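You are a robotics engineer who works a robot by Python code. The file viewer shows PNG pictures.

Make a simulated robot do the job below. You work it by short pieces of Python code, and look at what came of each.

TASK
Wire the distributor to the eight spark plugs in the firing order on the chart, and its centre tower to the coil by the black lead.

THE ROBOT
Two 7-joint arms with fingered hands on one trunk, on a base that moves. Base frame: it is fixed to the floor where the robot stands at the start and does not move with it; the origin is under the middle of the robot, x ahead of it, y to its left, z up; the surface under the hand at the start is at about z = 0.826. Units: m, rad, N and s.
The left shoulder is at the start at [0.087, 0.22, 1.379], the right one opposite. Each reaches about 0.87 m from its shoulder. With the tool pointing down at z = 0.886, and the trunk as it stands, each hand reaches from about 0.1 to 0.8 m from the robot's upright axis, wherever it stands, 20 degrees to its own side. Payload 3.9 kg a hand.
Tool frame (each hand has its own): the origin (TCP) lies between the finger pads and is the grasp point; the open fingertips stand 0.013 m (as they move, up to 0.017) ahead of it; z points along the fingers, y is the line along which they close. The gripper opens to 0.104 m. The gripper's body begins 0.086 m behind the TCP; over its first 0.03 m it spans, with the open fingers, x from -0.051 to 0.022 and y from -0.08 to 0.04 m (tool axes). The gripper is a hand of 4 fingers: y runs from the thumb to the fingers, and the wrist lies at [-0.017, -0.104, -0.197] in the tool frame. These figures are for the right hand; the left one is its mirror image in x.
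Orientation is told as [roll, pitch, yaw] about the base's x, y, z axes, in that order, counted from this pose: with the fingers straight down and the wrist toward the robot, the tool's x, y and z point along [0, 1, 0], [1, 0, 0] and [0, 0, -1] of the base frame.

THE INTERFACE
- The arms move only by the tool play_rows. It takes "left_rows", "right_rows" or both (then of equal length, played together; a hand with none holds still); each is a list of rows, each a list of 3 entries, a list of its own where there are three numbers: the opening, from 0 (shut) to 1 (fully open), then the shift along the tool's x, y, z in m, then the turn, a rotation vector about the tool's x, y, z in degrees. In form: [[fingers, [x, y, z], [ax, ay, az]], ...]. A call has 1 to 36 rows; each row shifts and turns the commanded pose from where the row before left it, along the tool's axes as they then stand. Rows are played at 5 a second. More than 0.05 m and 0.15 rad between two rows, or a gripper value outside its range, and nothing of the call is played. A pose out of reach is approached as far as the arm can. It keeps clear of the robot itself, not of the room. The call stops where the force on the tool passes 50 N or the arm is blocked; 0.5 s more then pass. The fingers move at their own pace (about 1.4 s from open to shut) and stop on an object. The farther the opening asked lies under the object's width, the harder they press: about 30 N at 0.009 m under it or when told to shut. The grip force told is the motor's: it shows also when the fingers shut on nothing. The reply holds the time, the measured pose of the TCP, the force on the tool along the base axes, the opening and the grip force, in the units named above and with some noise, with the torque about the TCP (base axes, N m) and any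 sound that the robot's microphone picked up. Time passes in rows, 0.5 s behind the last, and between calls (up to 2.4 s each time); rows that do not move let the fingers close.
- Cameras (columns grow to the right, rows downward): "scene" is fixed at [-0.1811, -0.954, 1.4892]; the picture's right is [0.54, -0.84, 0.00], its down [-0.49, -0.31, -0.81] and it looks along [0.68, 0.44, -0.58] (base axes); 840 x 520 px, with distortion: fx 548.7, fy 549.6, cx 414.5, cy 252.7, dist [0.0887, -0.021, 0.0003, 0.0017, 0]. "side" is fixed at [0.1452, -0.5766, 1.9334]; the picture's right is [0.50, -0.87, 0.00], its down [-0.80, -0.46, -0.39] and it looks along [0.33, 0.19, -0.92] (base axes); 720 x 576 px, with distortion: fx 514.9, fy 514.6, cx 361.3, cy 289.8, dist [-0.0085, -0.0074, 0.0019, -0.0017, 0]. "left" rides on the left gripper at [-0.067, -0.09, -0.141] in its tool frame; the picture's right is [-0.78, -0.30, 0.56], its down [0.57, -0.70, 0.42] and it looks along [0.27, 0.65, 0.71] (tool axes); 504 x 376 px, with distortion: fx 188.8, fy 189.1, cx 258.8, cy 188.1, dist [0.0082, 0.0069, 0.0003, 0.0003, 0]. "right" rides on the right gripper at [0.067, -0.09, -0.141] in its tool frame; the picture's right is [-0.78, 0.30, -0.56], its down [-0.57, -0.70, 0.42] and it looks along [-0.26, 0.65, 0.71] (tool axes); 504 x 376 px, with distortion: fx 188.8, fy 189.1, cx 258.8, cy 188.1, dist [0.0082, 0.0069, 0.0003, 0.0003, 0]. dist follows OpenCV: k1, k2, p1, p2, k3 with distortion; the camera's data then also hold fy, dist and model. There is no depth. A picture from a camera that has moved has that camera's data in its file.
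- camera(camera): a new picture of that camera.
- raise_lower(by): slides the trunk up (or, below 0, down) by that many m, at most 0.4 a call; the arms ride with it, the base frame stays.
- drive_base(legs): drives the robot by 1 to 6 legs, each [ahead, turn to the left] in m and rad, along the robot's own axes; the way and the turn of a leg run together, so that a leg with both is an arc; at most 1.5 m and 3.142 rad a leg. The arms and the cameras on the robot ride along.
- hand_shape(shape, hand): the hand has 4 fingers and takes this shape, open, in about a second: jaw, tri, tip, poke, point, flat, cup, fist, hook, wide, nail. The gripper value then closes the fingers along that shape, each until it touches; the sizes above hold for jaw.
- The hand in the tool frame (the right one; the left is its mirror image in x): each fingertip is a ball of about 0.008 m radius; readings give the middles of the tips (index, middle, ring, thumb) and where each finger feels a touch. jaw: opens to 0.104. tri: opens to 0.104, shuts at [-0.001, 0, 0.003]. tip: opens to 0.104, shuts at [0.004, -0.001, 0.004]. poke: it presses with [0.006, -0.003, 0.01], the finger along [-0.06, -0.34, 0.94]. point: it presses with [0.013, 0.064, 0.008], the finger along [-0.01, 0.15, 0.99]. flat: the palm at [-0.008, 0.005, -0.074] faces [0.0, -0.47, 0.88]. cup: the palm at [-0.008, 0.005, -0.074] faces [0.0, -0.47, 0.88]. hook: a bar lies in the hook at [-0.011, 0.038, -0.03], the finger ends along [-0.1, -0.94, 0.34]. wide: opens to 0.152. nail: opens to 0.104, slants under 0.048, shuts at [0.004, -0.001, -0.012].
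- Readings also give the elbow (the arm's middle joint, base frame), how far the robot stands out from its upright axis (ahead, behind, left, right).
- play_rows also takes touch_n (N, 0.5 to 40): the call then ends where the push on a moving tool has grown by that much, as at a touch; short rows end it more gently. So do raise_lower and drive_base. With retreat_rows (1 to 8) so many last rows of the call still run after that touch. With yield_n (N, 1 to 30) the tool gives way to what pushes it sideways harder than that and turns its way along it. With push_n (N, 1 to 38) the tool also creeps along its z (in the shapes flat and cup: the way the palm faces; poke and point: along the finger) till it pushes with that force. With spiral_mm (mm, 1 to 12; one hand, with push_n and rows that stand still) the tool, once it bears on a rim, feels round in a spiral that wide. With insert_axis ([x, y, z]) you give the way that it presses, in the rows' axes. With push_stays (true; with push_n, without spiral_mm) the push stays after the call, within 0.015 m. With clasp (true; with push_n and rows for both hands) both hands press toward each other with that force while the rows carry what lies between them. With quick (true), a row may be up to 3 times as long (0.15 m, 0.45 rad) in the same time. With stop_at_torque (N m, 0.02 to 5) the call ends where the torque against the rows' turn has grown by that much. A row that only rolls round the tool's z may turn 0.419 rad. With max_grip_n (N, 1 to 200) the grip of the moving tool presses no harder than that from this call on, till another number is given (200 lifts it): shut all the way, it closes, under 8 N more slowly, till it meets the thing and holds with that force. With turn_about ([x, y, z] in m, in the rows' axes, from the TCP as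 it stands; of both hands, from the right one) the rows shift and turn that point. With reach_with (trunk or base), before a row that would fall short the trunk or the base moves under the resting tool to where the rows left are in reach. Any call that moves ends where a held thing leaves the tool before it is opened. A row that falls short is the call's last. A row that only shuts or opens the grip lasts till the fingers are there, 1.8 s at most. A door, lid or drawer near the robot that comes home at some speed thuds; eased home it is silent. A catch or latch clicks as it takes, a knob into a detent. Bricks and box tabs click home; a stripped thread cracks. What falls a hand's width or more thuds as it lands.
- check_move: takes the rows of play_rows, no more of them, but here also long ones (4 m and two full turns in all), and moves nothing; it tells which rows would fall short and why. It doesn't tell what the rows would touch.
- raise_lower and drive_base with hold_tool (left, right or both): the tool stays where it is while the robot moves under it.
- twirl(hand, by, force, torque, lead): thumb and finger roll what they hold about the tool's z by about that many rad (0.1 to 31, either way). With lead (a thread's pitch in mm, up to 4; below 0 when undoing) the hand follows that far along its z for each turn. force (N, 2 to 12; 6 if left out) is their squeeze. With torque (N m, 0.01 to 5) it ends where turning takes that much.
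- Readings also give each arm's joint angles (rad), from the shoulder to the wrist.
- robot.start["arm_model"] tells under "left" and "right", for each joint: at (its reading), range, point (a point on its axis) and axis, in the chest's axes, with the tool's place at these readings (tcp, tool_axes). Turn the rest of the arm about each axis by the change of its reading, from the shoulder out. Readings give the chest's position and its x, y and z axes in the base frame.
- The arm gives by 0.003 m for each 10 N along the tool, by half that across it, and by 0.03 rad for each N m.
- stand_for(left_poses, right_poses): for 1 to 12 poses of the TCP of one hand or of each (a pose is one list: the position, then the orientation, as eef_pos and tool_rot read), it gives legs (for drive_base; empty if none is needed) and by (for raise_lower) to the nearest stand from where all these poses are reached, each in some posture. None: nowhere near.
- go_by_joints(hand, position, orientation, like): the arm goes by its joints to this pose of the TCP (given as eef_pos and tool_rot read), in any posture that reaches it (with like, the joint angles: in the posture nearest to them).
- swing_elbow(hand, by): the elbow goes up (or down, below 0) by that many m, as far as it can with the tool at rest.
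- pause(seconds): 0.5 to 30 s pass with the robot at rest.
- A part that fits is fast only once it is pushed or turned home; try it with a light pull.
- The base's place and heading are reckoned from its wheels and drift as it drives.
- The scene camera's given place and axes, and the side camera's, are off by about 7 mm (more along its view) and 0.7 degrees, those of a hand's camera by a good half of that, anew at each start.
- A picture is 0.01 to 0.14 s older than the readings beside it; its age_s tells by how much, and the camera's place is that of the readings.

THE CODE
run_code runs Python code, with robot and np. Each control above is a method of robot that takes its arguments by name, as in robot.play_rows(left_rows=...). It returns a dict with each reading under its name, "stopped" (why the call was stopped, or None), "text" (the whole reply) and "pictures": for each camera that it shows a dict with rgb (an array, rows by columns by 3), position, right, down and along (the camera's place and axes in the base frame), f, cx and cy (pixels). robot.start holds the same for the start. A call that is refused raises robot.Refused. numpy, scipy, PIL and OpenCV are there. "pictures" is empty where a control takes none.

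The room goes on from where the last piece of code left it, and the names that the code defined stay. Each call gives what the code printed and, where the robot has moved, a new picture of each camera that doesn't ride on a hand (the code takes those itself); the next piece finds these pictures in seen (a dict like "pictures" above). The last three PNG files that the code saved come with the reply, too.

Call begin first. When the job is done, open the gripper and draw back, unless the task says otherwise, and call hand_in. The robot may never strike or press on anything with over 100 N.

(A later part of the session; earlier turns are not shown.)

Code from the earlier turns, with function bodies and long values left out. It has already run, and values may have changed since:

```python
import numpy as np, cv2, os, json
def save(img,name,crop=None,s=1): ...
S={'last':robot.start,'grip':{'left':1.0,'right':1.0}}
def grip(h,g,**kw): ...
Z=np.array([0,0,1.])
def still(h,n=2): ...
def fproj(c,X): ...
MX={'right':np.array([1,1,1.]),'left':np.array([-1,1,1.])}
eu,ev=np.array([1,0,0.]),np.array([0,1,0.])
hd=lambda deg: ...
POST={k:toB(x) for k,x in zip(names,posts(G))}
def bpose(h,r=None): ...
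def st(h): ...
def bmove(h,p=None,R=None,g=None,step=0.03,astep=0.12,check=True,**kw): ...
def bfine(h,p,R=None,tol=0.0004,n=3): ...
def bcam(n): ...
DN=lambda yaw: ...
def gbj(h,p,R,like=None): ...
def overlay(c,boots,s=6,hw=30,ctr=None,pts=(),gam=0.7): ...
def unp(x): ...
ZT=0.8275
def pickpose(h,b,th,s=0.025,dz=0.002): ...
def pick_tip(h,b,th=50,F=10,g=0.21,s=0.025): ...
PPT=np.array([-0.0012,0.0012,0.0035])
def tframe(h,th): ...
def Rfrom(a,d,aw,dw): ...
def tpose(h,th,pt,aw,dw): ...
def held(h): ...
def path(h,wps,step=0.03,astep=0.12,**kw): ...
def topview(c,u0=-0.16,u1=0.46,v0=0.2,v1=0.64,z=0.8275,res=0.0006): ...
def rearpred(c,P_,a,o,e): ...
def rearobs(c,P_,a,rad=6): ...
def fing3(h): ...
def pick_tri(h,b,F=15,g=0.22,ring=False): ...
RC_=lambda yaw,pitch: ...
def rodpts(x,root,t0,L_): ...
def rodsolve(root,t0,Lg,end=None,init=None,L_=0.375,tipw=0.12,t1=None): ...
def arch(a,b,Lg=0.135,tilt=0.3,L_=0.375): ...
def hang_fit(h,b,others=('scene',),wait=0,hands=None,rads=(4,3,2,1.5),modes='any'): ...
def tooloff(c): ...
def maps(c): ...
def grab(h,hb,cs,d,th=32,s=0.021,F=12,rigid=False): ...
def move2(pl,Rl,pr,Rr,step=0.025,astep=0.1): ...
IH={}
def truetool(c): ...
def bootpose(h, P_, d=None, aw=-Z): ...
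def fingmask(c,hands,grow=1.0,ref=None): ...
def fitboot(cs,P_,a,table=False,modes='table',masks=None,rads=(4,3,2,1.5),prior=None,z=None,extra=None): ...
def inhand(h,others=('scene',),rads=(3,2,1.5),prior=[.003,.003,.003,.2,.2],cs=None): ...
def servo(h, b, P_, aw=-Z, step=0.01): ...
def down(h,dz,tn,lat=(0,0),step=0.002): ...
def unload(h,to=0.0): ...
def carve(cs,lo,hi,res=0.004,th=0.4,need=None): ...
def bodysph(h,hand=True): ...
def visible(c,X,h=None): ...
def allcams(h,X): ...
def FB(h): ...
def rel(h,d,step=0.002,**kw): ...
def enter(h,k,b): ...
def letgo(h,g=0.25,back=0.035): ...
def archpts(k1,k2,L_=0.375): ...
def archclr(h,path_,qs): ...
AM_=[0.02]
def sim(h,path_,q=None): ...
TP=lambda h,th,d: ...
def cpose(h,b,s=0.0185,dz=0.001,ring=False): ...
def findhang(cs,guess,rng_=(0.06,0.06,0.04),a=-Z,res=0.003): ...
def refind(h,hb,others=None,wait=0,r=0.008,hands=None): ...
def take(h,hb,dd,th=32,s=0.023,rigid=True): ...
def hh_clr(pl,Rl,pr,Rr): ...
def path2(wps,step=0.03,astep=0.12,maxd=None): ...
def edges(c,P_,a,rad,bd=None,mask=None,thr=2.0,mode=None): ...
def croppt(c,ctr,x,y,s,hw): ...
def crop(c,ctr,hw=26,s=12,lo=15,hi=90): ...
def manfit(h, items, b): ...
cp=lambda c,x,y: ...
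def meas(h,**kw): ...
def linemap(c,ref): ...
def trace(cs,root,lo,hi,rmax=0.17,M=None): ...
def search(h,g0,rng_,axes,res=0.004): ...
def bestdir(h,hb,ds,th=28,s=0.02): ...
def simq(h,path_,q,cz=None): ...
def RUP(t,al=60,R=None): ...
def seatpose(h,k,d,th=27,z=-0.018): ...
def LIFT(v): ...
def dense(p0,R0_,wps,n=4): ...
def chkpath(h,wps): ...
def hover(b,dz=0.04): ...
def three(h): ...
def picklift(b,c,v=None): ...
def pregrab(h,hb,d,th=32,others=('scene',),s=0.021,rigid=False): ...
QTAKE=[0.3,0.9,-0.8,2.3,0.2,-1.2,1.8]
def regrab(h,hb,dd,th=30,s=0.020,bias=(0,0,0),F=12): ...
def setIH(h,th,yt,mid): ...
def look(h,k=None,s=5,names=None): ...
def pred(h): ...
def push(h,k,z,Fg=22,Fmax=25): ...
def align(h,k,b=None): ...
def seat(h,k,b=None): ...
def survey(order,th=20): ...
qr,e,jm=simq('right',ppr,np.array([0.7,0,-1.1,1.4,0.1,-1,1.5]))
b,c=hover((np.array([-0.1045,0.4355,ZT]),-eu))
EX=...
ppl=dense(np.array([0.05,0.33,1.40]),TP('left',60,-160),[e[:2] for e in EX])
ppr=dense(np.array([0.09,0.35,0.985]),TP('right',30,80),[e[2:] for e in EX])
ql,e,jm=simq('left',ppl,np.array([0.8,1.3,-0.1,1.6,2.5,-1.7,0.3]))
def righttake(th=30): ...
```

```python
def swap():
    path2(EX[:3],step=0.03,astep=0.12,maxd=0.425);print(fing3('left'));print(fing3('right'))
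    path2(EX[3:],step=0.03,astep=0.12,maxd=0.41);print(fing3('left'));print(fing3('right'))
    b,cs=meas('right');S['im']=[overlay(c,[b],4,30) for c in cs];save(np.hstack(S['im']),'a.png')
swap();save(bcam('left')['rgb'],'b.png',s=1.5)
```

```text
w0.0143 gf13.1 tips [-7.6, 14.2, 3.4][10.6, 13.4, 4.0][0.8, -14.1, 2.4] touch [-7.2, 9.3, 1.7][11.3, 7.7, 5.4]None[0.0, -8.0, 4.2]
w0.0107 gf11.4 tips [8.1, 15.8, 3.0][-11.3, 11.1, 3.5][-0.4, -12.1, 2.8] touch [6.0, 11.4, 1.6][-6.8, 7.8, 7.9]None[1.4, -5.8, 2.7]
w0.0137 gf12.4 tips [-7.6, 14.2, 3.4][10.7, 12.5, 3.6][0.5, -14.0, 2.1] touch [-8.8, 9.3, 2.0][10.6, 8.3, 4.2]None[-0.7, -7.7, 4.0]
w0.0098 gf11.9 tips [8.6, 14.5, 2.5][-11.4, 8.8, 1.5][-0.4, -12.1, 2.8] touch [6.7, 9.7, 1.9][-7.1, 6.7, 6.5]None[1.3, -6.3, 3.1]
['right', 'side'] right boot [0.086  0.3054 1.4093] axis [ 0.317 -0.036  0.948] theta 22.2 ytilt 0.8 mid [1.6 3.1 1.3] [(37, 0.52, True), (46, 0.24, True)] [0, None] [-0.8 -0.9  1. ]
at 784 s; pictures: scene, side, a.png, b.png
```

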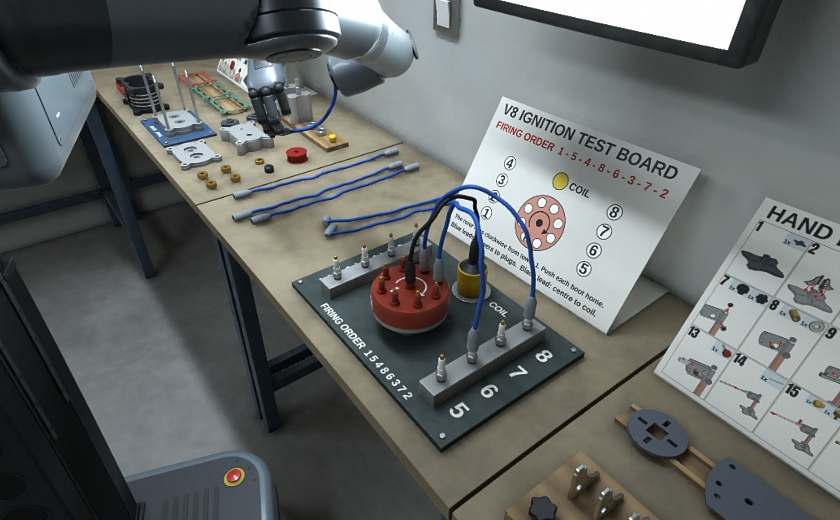

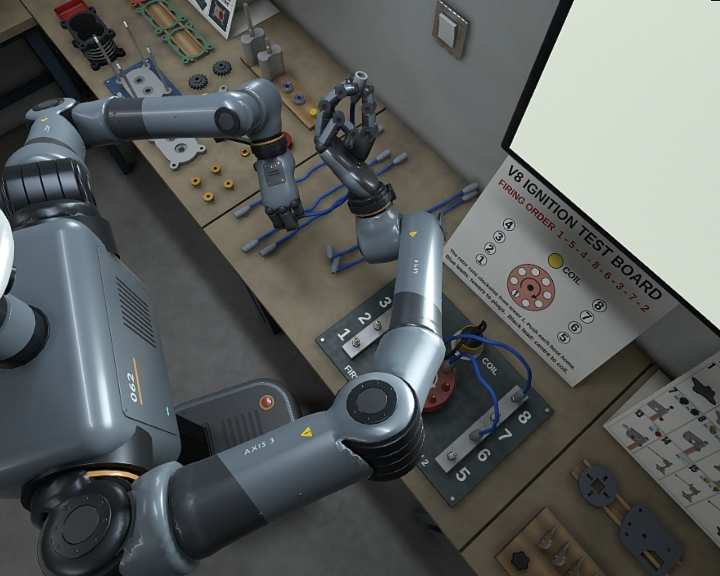

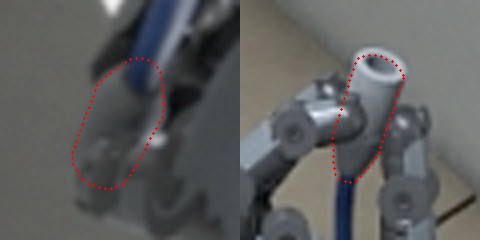

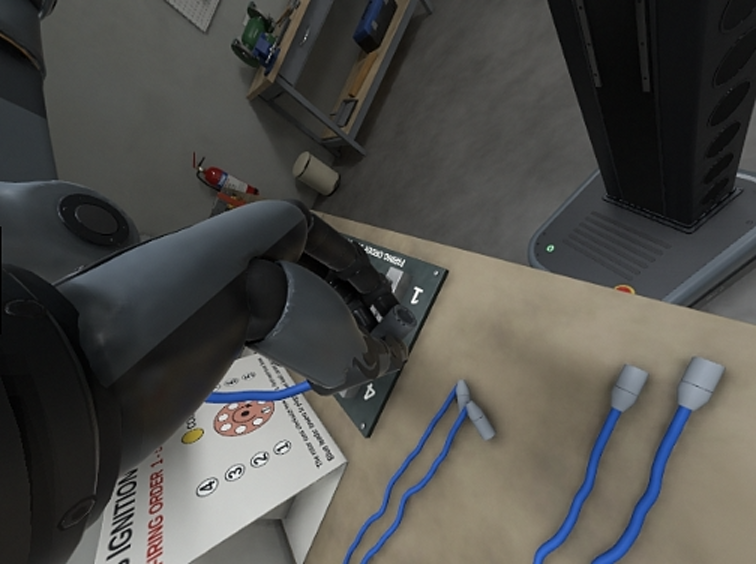

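```python
def release_left():
    path('left',[([0.0,0.365,1.025],TP('left',-15,-210))],0.02)
    grip('left',0.4);print([l for l in S['last']['text'].split('\n') if 'heard' in l])
    path('left',[([-0.01,0.45,1.06],DN(-90))],0.03)
    gbj('left',[0.06,0.43,1.03],TP('left',30,-105),like=QTAKE);print(st('left'),fing3('right'))
    hb=search('left',np.array([0.04,0.31,0.965]),(0.07,0.06,0.03),[-Z]);save(np.hstack(S['im']),'b.png');return hb
def grab(h,hb,cs,d,th=32,s=0.021,F=12,rigid=False):
    off=tooloff(cs[0])[0];p,R=tpose(h,th,hb[0]-s*hb[1]-off,hb[1] if rigid else -Z,d);p=p+R@(BIAS[h]*MX[h])
    bmove(h,p-0.01*d,R,step=0.015);bfine(h,p,R,tol=0.0008,n=2);c1=bcam(h)
    grip(h,0.0,max_grip_n=F);still(h,2);print(fing3(h));return c1
BIAS={'left':np.array([0.001,-0.002,0.001]),'right':np.array([0,0,0.001])}
hb=release_left();take('left',(hb[0],-Z),-110,th=30,s=0.020,rigid=False);print(st('left'),fing3('right'))
```

```text
[]
left p[0.0609 0.4292 1.0294] F[ 1.1  0.6 -0.8] w0.0396 gf0.1 q[-0.9  1.7  0.2  2.2  1.2 -0.2  0.9] elb[-0.26  0.73  1.37] clr0.258 stop=None w0.0096 gf11.7 tips [8.3, 15.6, 4.5][-12.0, 9.4, 2.7][-0.6, -10.3, 1.9] touch [6.5, 11.0, 2.2][-5.7, 6.7, 8.0]None[2.0, -4.8, 1.2]
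(array([0.0359, 0.3067, 0.956 ]), array([-0.0146, -0.0086, -0.9999])) 2.61 ['left', 'scene', 'side'] [(56, 0.34, True), (41, 0.17, True), (30, 0.3, True)]
['left', 'scene', 'side']['left', 'scene', 'side']hang (array([0.0341, 0.3025, 0.9566]), array([-0.0227, -0.0124, -0.9997])) 2.67 [(68, 0.4, True), (43, 0.19, True), (30, 0.24, True)] moved 0.0002 1 nlm 42
w0.0046 gf11.6 tips [-7.0, 4.3, 4.2][10.5, 13.0, 4.0][-0.1, -12.3, 2.7] touch [-3.0, 4.4, 0.1][9.7, 7.8, 4.2]None[2.4, -7.2, 1.9]
['left', 'scene', 'side'] left boot [0.0308 0.3041 0.9584] axis [-0.019 -0.011 -1.   ] theta 28.8 ytilt -0.8 mid [-1.4 -0.2 -1.1] [(24, 0.34, False), (32, 0.22, True), (12, 0.6, True)] [52, None, None] [-3.3  0.2 -1.7]
left p[0.0305 0.3035 0.9797] F[ 0.1 -0.7 -0.1] w0.0046 gf11.6 q[-0.2  1.2 -0.4  2.3  0.6 -0.6  1.1] elb[-0.25  0.7   1.22] clr0.208 stop=None w0.0072 gf12.3 tips [8.9, 16.3, 4.0][-11.2, 8.0, 3.9][0.4, -11.2, 3.0] touch [6.5, 11.4, 2.2][-6.2, 5.8, 9.9]None[1.6, -5.8, 2.0]
at 799 s; pictures: scene, side, b.png, a.png
```

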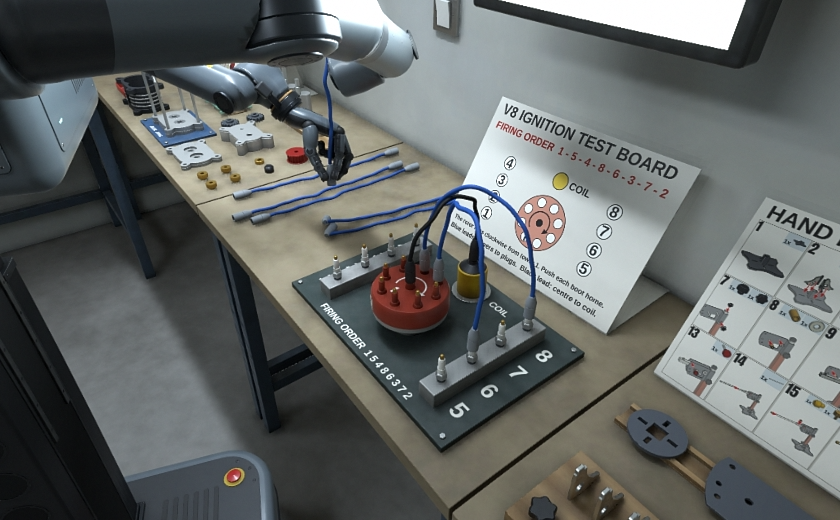

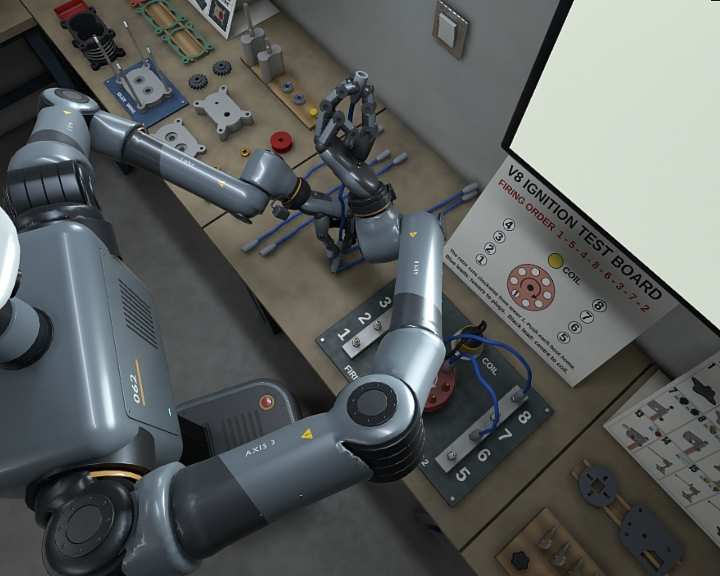

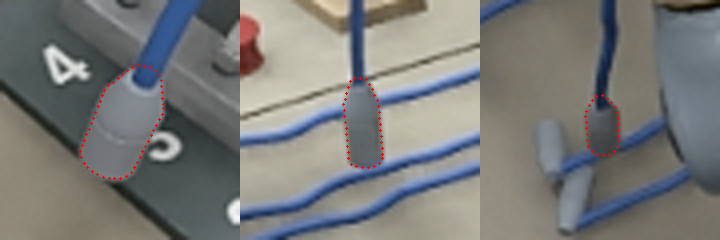

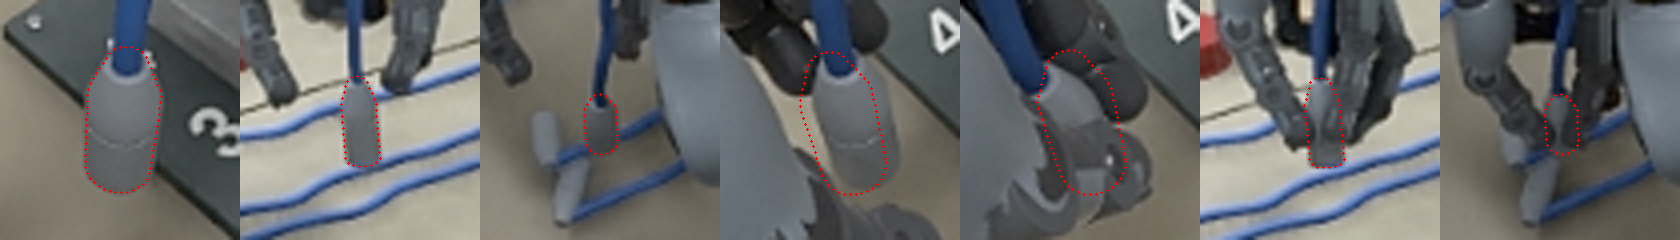

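```python
def centre(h,hb,th=30,s=0.020,n=2,tgt=None):
    tgt=np.array([-0.0015,0.001,0.0035]) if tgt is None else tgt;im=[]
    for i in range(n):
        cs=allcams(h,hb[0]-0.02*hb[1]);cs=[c for c in cs if c['name']!='side' or len(cs)<3]
        hb=fitboot(cs,*hb,modes='any',masks=[fingmask(c,[h],1,hb) for c in cs],rads=(5,3,2,1.5),prior=[.005,.005,.002,.06,.06] if len(cs)>1 else [.003,.003,.0008,.04,.04])
        pt,Rt=truetool(cs[0]);m=Rt.T@(hb[0]-s*hb[1]-pt);e=m-tgt*MX[h];print('centre',(m*MX[h]*1000).round(1),S['fit']);im=[overlay(c,[hb],4,30) for c in cs]
        if np.linalg.norm(e)<0.0011: break
        p,R=bpose(h);bfine(h,p+R@e,R,tol=0.0006,n=2)
    return hb,im
def closeon(h,g=0.045,F=14,th=30,s=0.020):
    grip(h,g,max_grip_n=F);still(h,2);print(fing3(h));a_,d_=tframe(h,th-5);IH[h]=(PPT*MX[h]+s*a_,a_)
    b,cs=meas(h);return [overlay(c,[b],4,30) for c in cs]
grip('left',0.27)
hb,im=centre('left',(np.array([0.032,0.302,0.9566]),-Z),n=2);im+=closeon('left');save(np.hstack(im),'a.png');print(fing3('right'))
```

```text
centre [-3.5  3.7  1.2] [(42, 0.22, True), (42, 0.17, True)]
centre [1.  0.4 4.7] [(45, 0.28, True), (43, 0.19, True)]
w0.0144 gf14.0 tips [-7.5, 12.9, 3.2][11.0, 13.8, 3.7][-0.1, -12.8, 2.2] touch [-4.7, 8.3, 1.8][7.4, 9.9, 4.8]None[0.5, -6.8, 2.2]
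['left', 'scene', 'side'] left boot [0.0345 0.2998 0.9579] axis [-0.088 -0.105 -0.991] theta 22.5 ytilt -2.7 mid [-2.1  2.7  1.9] [(31, 0.2, True), (35, 0.23, True), (17, 0.26, True)] [49, None, None] [-0.5 -0.6  1.5]
w0.0072 gf12.6 tips [8.9, 16.3, 4.0][-11.2, 8.0, 3.9][0.4, -11.2, 3.0] touch [7.0, 11.1, 3.6][-6.6, 5.7, 7.9]None[2.0, -5.1, 1.4]
at 805 s; pictures: scene, side, a.png
```

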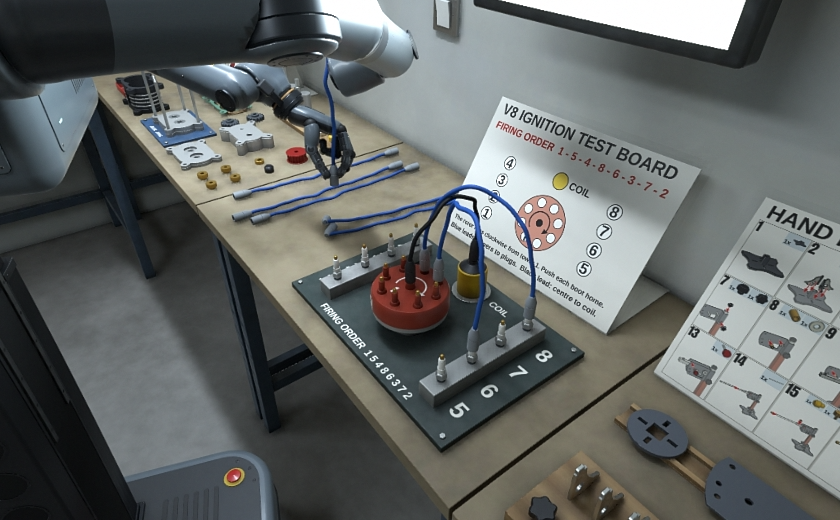

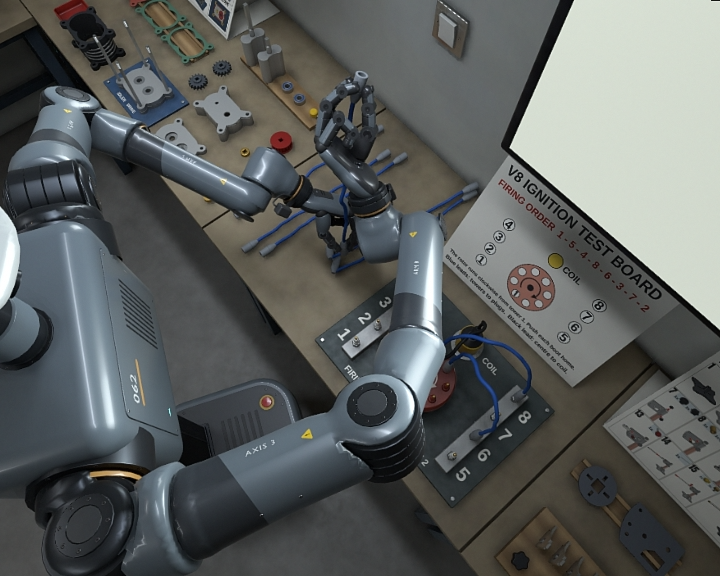

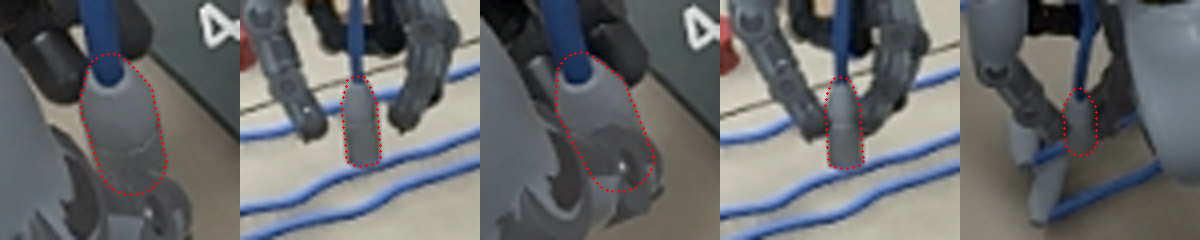

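```python
BK=[([0.04,0.35,1.03],TP('left',20,-105),[0.11,0.25,1.36],RUP(120)),([0.05,0.37,1.06],TP('left',15,-105),[0.12,0.19,1.29],RUP(70)),([0.06,0.33,1.08],TP('left',15,-105),[0.11,0.11,1.21],TP('right',10,85))]
def archback():
    path2(BK,step=0.025,astep=0.1,maxd=0.43);im=[]
    for h in('left','right'):
        print(st(h),fing3(h));b,cs=meas(h);im+=[overlay(c,[b],4,30) for c in cs]
    save(np.hstack(im),'a.png')
archback()
```

```text
left p[0.0608 0.3284 1.0805] F[-0.7  0.7 -0.5] w0.0144 gf13.5 q[-0.1  1.4 -0.2  2.4  0.7 -0.9  1.2] elb[-0.21  0.71  1.28] clr0.281 stop=None w0.0144 gf13.5 tips [-7.5, 12.9, 3.2][11.0, 13.8, 3.7][-0.1, -12.8, 2.2] touch [-4.5, 9.1, 1.9][6.7, 10.5, 5.0]None[1.0, -7.3, 1.8]
['left', 'right', 'side'] left boot [0.0633 0.3318 1.058 ] axis [ 0.035  0.104 -0.994] theta 21.1 ytilt 0.3 mid [-2.2  1.7  0.9] [(27, 0.28, True), (40, 0.33, True), (17, 0.18, True)] [47, 22, None] [ 0.8 -0.1  0.5]
right p[0.1108 0.1076 1.2121] F[ 0.1 -0.1  0.5] w0.0068 gf12.0 q[ 1.5  0.8 -1.2  1.9  1.1 -1.2  1.2] elb[-0.25 -0.17  1.36] clr0.152 stop=None w0.0068 gf12.0 tips [8.9, 16.3, 4.0][-11.2, 8.0, 3.9][0.4, -11.2, 3.0] touch [6.8, 11.0, 3.9][-5.9, 5.3, 8.5]None[2.3, -5.3, 1.6]
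['right', 'scene'] right boot [0.114  0.1088 1.1903] axis [-0.021 -0.102 -0.995] theta 15.8 ytilt -0.5 mid [4.2 4.9 2. ] [(43, 0.22, True), (27, 0.25, True)] [22, None] [-1.7  0.5  2.2]
at 811 s; pictures: scene, side, a.png
```

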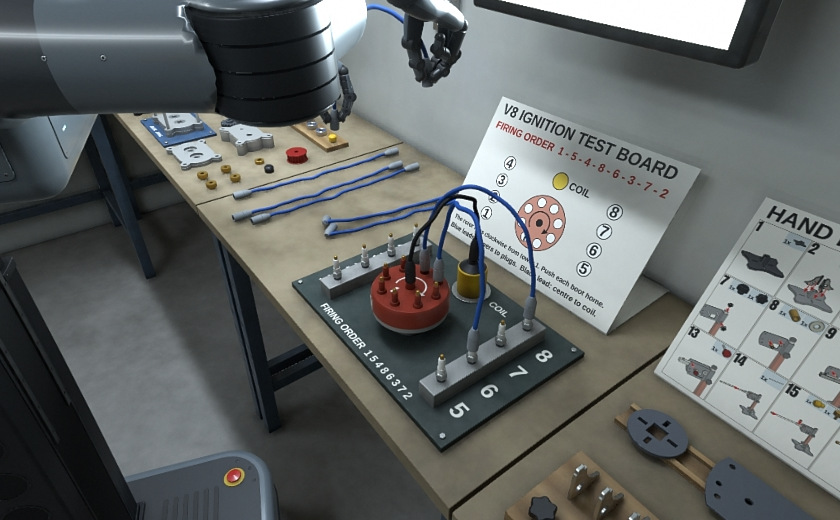

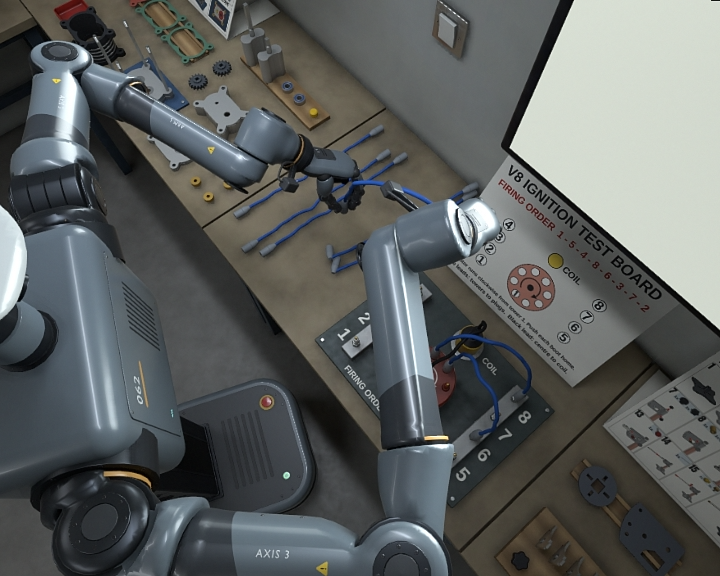

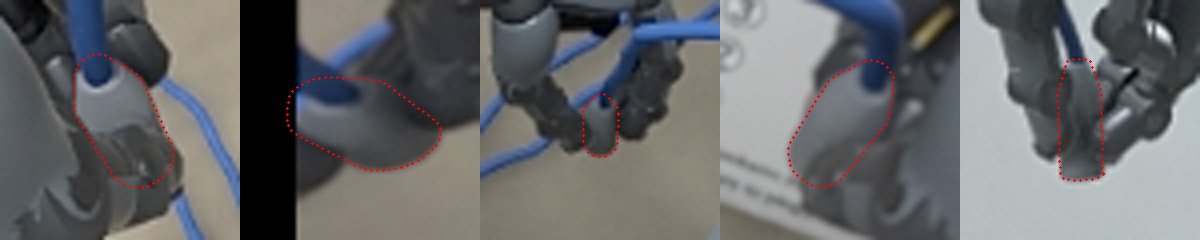

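```python
pl,Rl=bootpose('left',[0.02,0.14,1.0],hd(-70));pl2,Rl2=bootpose('left',POST['t3']+[-0.003,0.008,0.025],hd(-57))
path2([(pl,Rl,[0.11,-0.03,1.20],TP('right',0,100)),(pl2,Rl2,[0.11,-0.08,1.18],TP('right',0,105))],step=0.02,maxd=0.32)
print(st('left'),fing3('left'));print(st('right'),fing3('right'))
b,cs=meas('left');save(np.hstack([overlay(c,[b],4,30,pts=[POST['t3']]) for c in cs]),'a.png')
```

```text
left p[0.0133 0.0521 0.9841] F[-0.1 -0.5  0.1] w0.0145 gf14.3 q[ 0.6  0.2 -1.1  1.7 -0.1 -1.8  2.2] elb[-0.16  0.41  1.1 ] clr0.142 stop=None w0.0145 gf14.3 tips [-7.5, 12.9, 3.2][10.6, 12.8, 2.3][-0.5, -12.0, 2.2] touch [-4.3, 8.3, 1.5][8.5, 10.0, 4.1]None[0.7, -5.8, 2.5]
right p[ 0.1097 -0.0784  1.1807] F[ 0.3 -0.2  0.2] w0.0068 gf12.5 q[ 1.3  1.1 -1.2  1.7  1.4 -0.9  0.4] elb[-0.33 -0.22  1.37] clr0.146 stop=None w0.0068 gf12.5 tips [8.9, 16.3, 4.0][-11.2, 8.0, 3.9][0.4, -11.2, 3.0] touch [6.2, 11.5, 2.4][-6.7, 6.6, 9.4]None[1.6, -5.5, 2.1]
['left', 'scene', 'right', 'side'] left boot [0.0127 0.0506 0.9593] axis [-0.094 -0.083 -0.992] theta 20.0 ytilt -6.5 mid [-0.   1.3  3.7] [(40, 0.27, True), (35, 0.3, True), (34, 0.24, True), (12, 0.29, True)] [32, None, 33, None] [-1.   1.5 -0.8]
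at 815 s; pictures: scene, side, a.png
```

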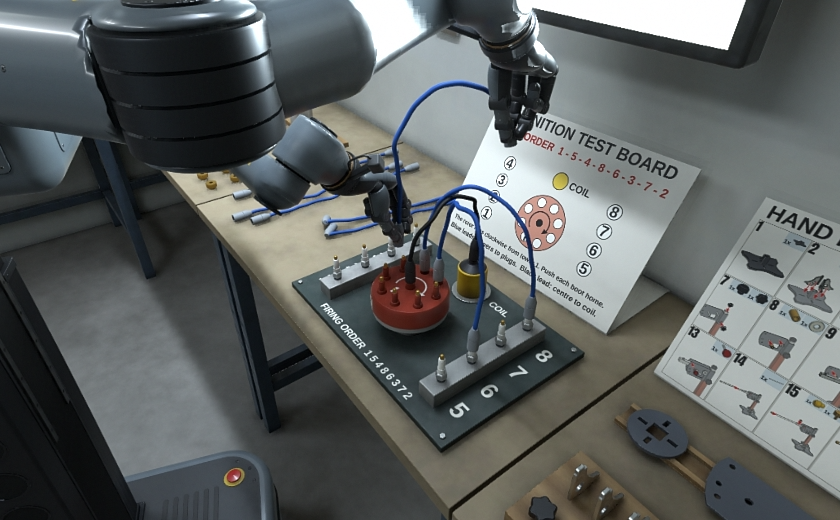

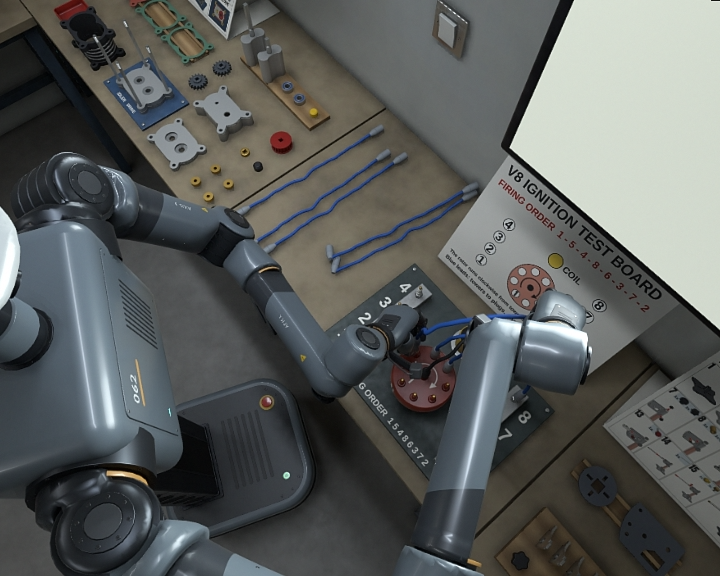

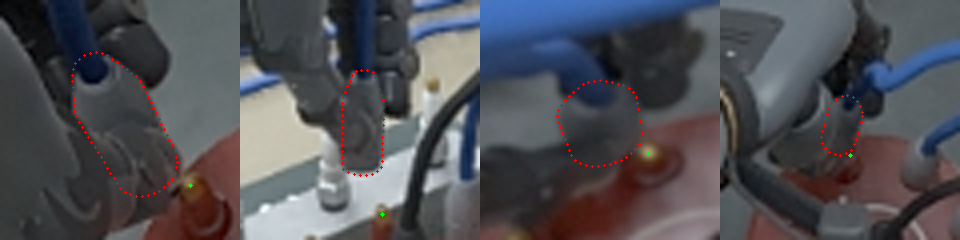

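```python
AM_[0]=-0.02
seat('left','t3',b);print(fing3('right'))
```

```text
['left', 'scene', 'right', 'side'] left boot [0.0185 0.0448 0.9462] axis [ 0.013  0.027 -1.   ] theta 21.3 ytilt -4.9 mid [-1.5  0.9  3.3] [(30, 0.24, True), (33, 0.39, True), (36, 0.4, True), (16, 0.46, True)] [30, None, 38, None] [ 0.2  0.8 -1.2]
fit rejected
['left', 'scene', 'right', 'side'] left boot [0.0194 0.048  0.944 ] axis [ 0.018  0.038 -0.999] theta 21.0 ytilt -4.8 mid [-2.5  2.5  3.4] [(28, 0.3, True), (32, 0.26, True), (32, 0.54, False), (18, 0.25, False)] [30, None, 38, None] [-0.6 -1.1  0.7]
fit rejected
handclr (np.float64(0.007339410838686344), 't2')
entered to -0.0039 [-0.3 -0.7  0.9] []
Traceback (most recent call last):
  File "code133", line 2, in <module>
    seat('left','t3',b);print(fing3('right'))
    ~~~~^^^^^^^^^^^^^^^
  File "code122", line 16, in seat
    if z>-0.004: raise Halt('did not enter')
                 ^^^^^^^^^^^^^^^^^^^^^^^^^^^
Halt: did not enter
at 819 s; pictures: scene, side, b.png
```

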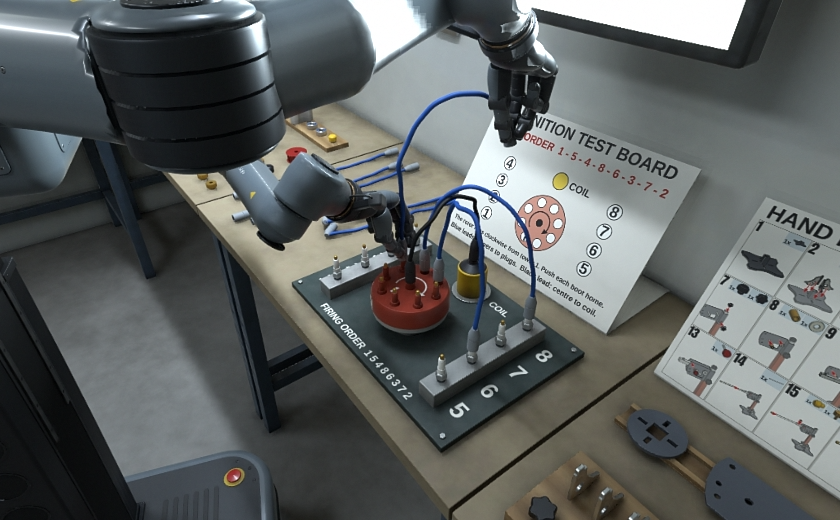

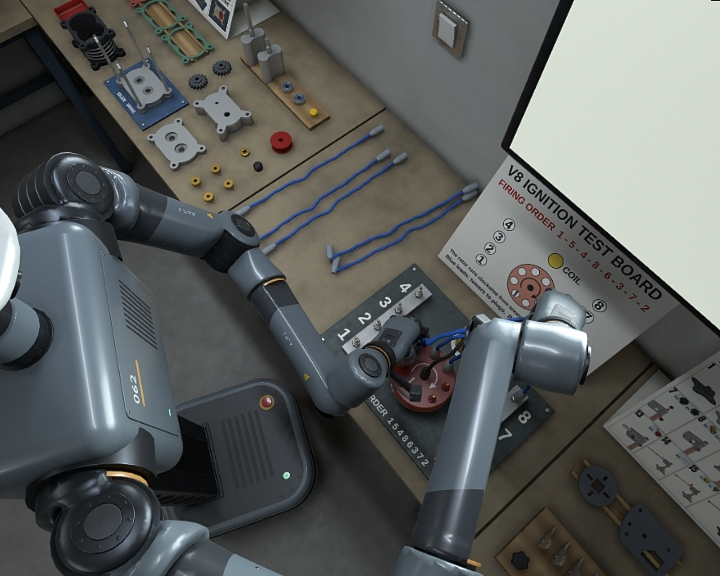

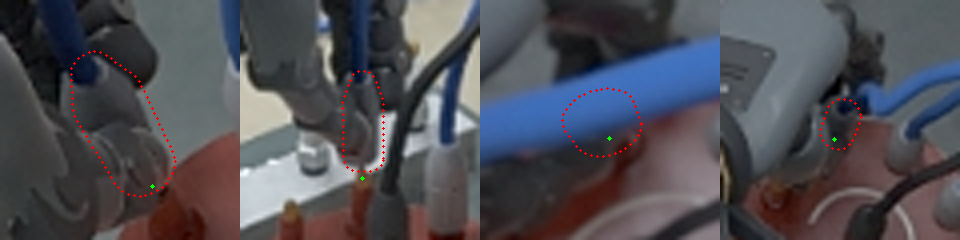

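```python
print(st('left'),fing3('left'));b,cs=meas('left');im=[overlay(c,[b],4,30,pts=[POST['t3']]) for c in cs];print((b[0]-POST['t3']).round(4))
rel('left',[0,0,0.014],0.004);b,cs=meas('left');print((b[0]-POST['t3']).round(4));im2=[overlay(c,[b],4,30,pts=[POST['t3']]) for c in cs]
save(np.hstack(im),'a.png');save(np.hstack(im2),'b.png');print(fing3('left'))
```

```text
left p[0.0151 0.0442 0.9565] F[-0.3 -0.7  0.9] w0.0145 gf14.5 q[ 0.6  0.2 -1.2  1.5 -0.2 -1.8  2.3] elb[-0.16  0.39  1.1 ] clr0.107 stop=stopped in row 8 (left hand): the force on the tool changed by as much as was asked; the commanded pose now lies on the row's line, as far along as the tool got w0.0145 gf14.5 tips [-7.5, 12.9, 3.2][10.6, 12.8, 2.3][-0.5, -12.0, 2.2] touch [-5.1, 8.5, 2.1][8.0, 9.9, 3.3]None[0.7, -6.0, 2.0]
['left', 'scene', 'right', 'side'] left boot [0.0149 0.0436 0.9317] axis [-0.042 -0.071 -0.997] theta 17.6 ytilt -11.0 mid [-1.2  1.1  3.8] [(41, 0.37, True), (33, 0.56, True), (28, 0.54, False), (16, 0.59, True)] [29, None, 38, None] [-0.6  0.9 -0.9]
[-0.0035 -0.0007 -0.0037]
['left', 'scene', 'right', 'side'] left boot [0.0184 0.0464 0.9478] axis [ 0.068  0.043 -0.997] theta 19.7 ytilt -2.3 mid [-0.4  2.2  1.8] [(36, 0.13, True), (30, 0.18, True), (40, 0.42, True), (17, 0.5, False)] [30, None, 37, None] [-1.   0.1  1.3]
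[0.     0.0021 0.0124]
w0.0141 gf14.4 tips [-7.5, 12.9, 3.2][10.6, 12.8, 2.3][0.1, -13.3, 1.8] touch [-5.6, 8.3, 2.3][7.6, 8.6, 4.8]None[1.1, -7.1, 2.3]
at 821 s; pictures: scene, side, a.png, b.png
```

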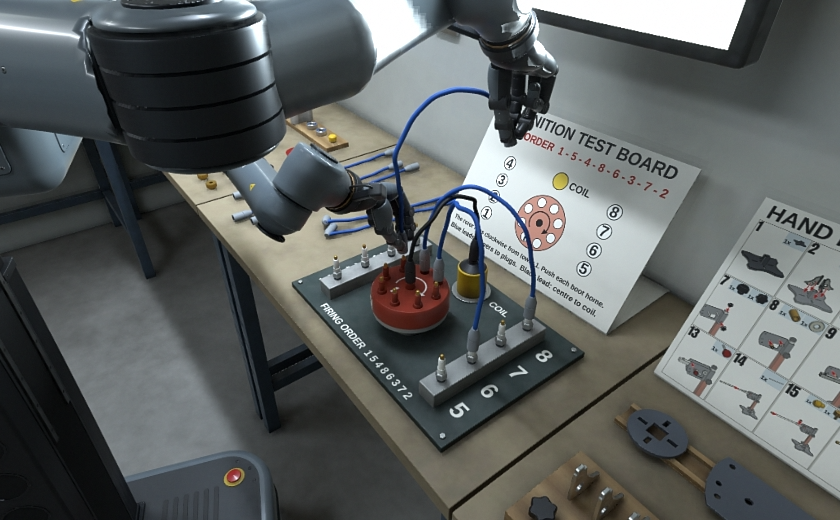

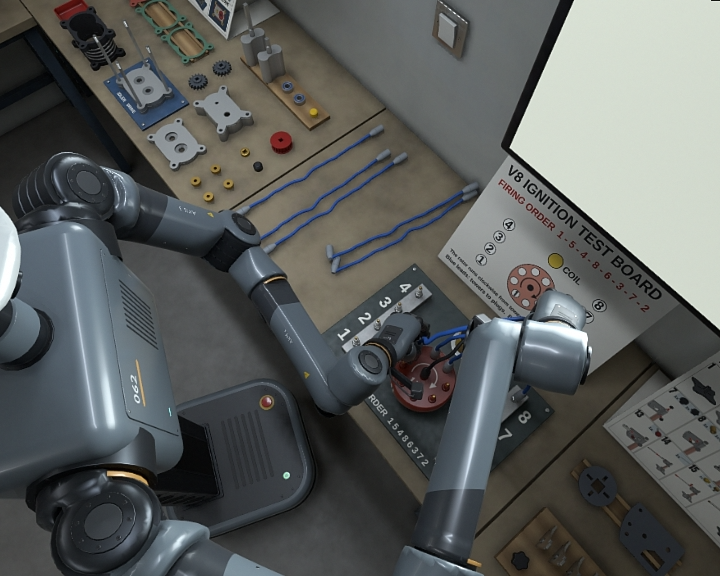

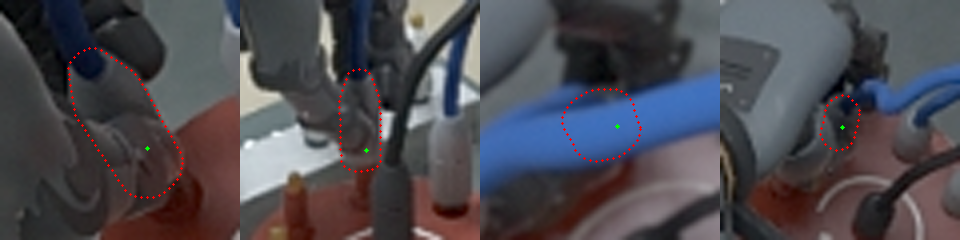

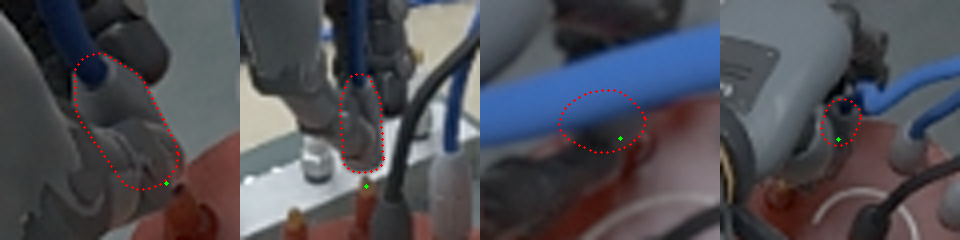

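```python
def occl(c,b):
    P_=np.array([b[0]-s*b[1] for s in np.linspace(0.003,0.03,8)]);uv=np.round(fproj(c,P_)).astype(int);H,Wd=c['rgb'].shape[:2]
    bl=cv2.dilate(maps(c)[0],np.ones((5,5)));return float((bl[np.clip(uv[:,1],0,H-1),np.clip(uv[:,0],0,Wd-1)]>0.4).mean())
def meas(h,**kw):
    p,R=bpose(h);b=(p+R@IH[h][0],R@IH[h][1]);cs=allcams(h,p+R@(IH[h][0]-0.012*IH[h][1]))
    cs=[c for c in cs if c['name']==h or occl(c,b)<0.3]
    if len(cs)>2: cs=[c for c in cs if c['name']!='side' or abs(b[1][2])<0.8 or b[1][2]>0]
    print([c['name'] for c in cs],end=' ');return inhand(h,cs=cs,**kw)
def align(h,k,b=None):
    q=POST[k]
    for i in range(5):
        if b is None or i>0: b,cs=meas(h,rads=(3,2,1.5),prior=[.0012,.0012,.0012,.05,.05])
        e=(b[0]-q)[:2];tl=np.degrees(np.arccos(-b[1][2]));hz=b[0][2]-q[2]
        if i>0 and np.linalg.norm(e)<0.0015 and tl<3.5 and hz<0.016: break
        servo(h,b,q+[0,0,0.012])
    else: print('align not converged')
    save(np.hstack([overlay(c,[b],4,30,pts=[q]) for c in cs]),'b.png');return b
b,cs=meas('left');seat('left','t3',b);print(fing3('right'))
```

```text
['left', 'scene'] left boot [0.0176 0.0453 0.9485] axis [ 0.061  0.012 -0.998] theta 18.4 ytilt -3.6 mid [-0.   1.5  1.1] [(39, 0.26, True), (31, 0.2, True)] [29, None] [-0.4  0.9  0.5]
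['left', 'scene'] left boot [0.019  0.0449 0.9474] axis [-0.011 -0.007 -1.   ] theta 18.7 ytilt -3.9 mid [ 0.2 -0.1  2.9] [(40, 0.23, True), (32, 0.2, True)] [29, None] [ 0.4  2.5 -1. ]
handclr (np.float64(0.009381010425783418), 't2')
entered to -0.0080 [-0.9 -1.  -1. ] []
 push z -0.0124 [-2.1 -0.3  6. ] []
 push z -0.0134 [-1.3 -0.4 12.6] []
 push z -0.0172 [-0.2  0.5 12.3] ['heard: snap']
 unload [-0.6 -0.5  0.6]
 pull [-1.  -0.2 -3. ] rise 0.0003 unload [ 0.   0.2 -0.7]
w0.0119 gf21.8 tips [-8.0, 12.9, 3.3][10.6, 12.8, 2.3][0.0, -11.7, 1.8] touch [-5.3, 9.4, 1.7][8.2, 8.1, 5.9]None[0.6, -6.3, 2.1]
w0.0071 gf11.8 tips [8.9, 16.3, 4.0][-11.3, 8.0, 3.2][-0.4, -10.7, 2.7] touch [6.9, 10.1, 3.4][-7.4, 5.6, 10.1]None[2.4, -5.1, 1.9]
at 833 s; pictures: scene, side, b.png, a.png
```

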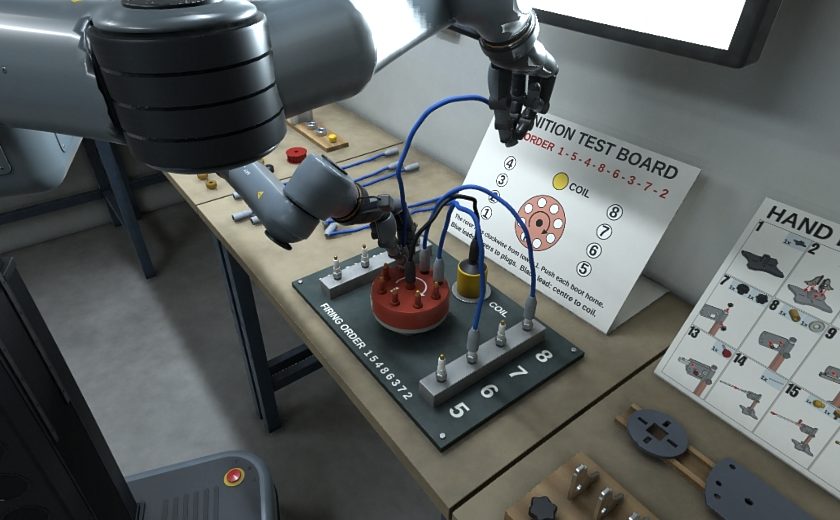

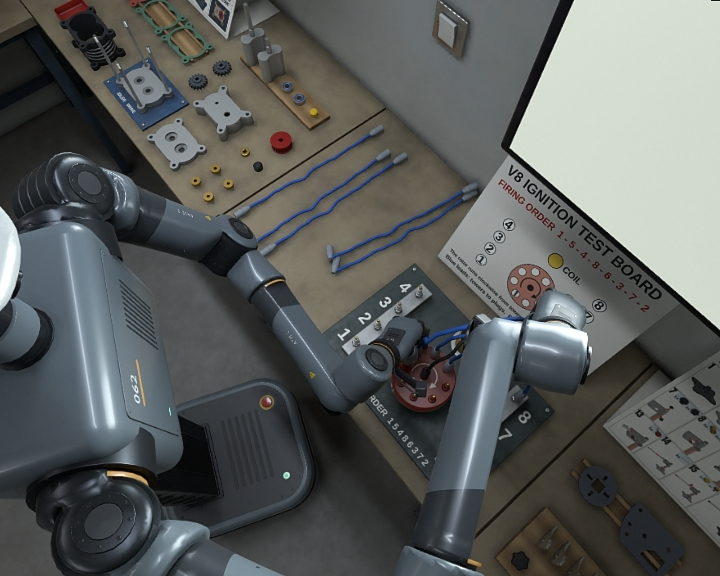

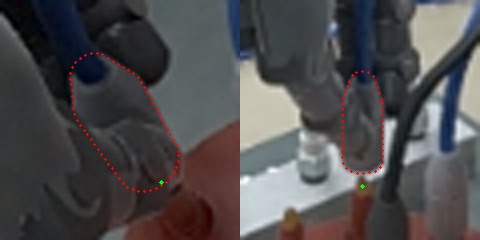

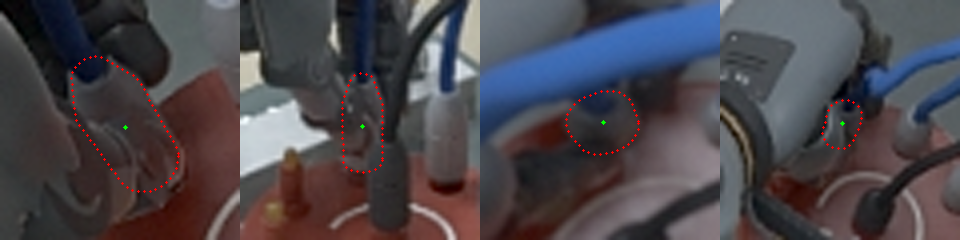

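```python
letgo('left',g=0.22,back=0.04);p,R=bpose('left')
path('left',[(p+[-0.02,0.06,0.04],R),([0.03,0.28,1.05],TP('left',25,-85)),([0.12,0.34,0.97],TP('left',45,-100))],0.025);print(st('left'))
b,cs=meas('right')
path('right',[bootpose('right',[0.14,0.03,1.16],hd(100)),bootpose('right',[0.135,0.14,1.10],hd(95)),bootpose('right',POST['p4']+[0,0,0.07],hd(95))],0.015);print(st('right'),fing3('right'))
b,cs=meas('right');save(np.hstack([overlay(c,[b],4,30,pts=[POST['p4']]) for c in cs]),'a.png');save(np.hstack([bcam('left')['rgb'],cs[0]['rgb']]),'b.png',s=1.5)
```

```text
left p[0.1187 0.338  0.9711] F[-0.4  0.3 -0.8] w0.0233 gf0.0 q[ 0.1  1.4 -0.7  1.9  0.8 -0.1  1.4] elb[-0.2   0.7   1.26] clr0.171 stop=None
['right', 'scene'] right boot [ 0.1171 -0.0781  1.1588] axis [ 0.123 -0.269 -0.955] theta 16.6 ytilt 2.6 mid [5.  7.6 1.7] [(45, 0.43, False), (28, 0.48, False)] [38, None] [-4.5  1.1  4.2]
right p[0.1172 0.1448 0.9983] F[-0.2  0.6 -0.6] w0.0057 gf11.6 q[ 1.2  0.6 -1.4  1.6  0.9 -0.7  1.1] elb[-0.25 -0.14  1.26] clr0.164 stop=None w0.0057 gf11.6 tips [8.9, 16.3, 4.0][-10.6, 4.6, 2.0][-0.1, -9.8, 3.1] touch [6.8, 10.8, 3.7][-6.9, 2.4, 10.9]None[2.0, -4.5, 3.0]
['right', 'scene', 'left'] right boot [0.1217 0.1479 0.9769] axis [ 0.075 -0.147 -0.986] theta 25.4 ytilt 6.0 mid [5.5 4.3 3.2] [(40, 0.3, True), (17, 0.18, False), (60, 0.24, True)] [22, None, 43] [-1.7  0.9  0.9]
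at 846 s; pictures: scene, side, a.png, b.png
```

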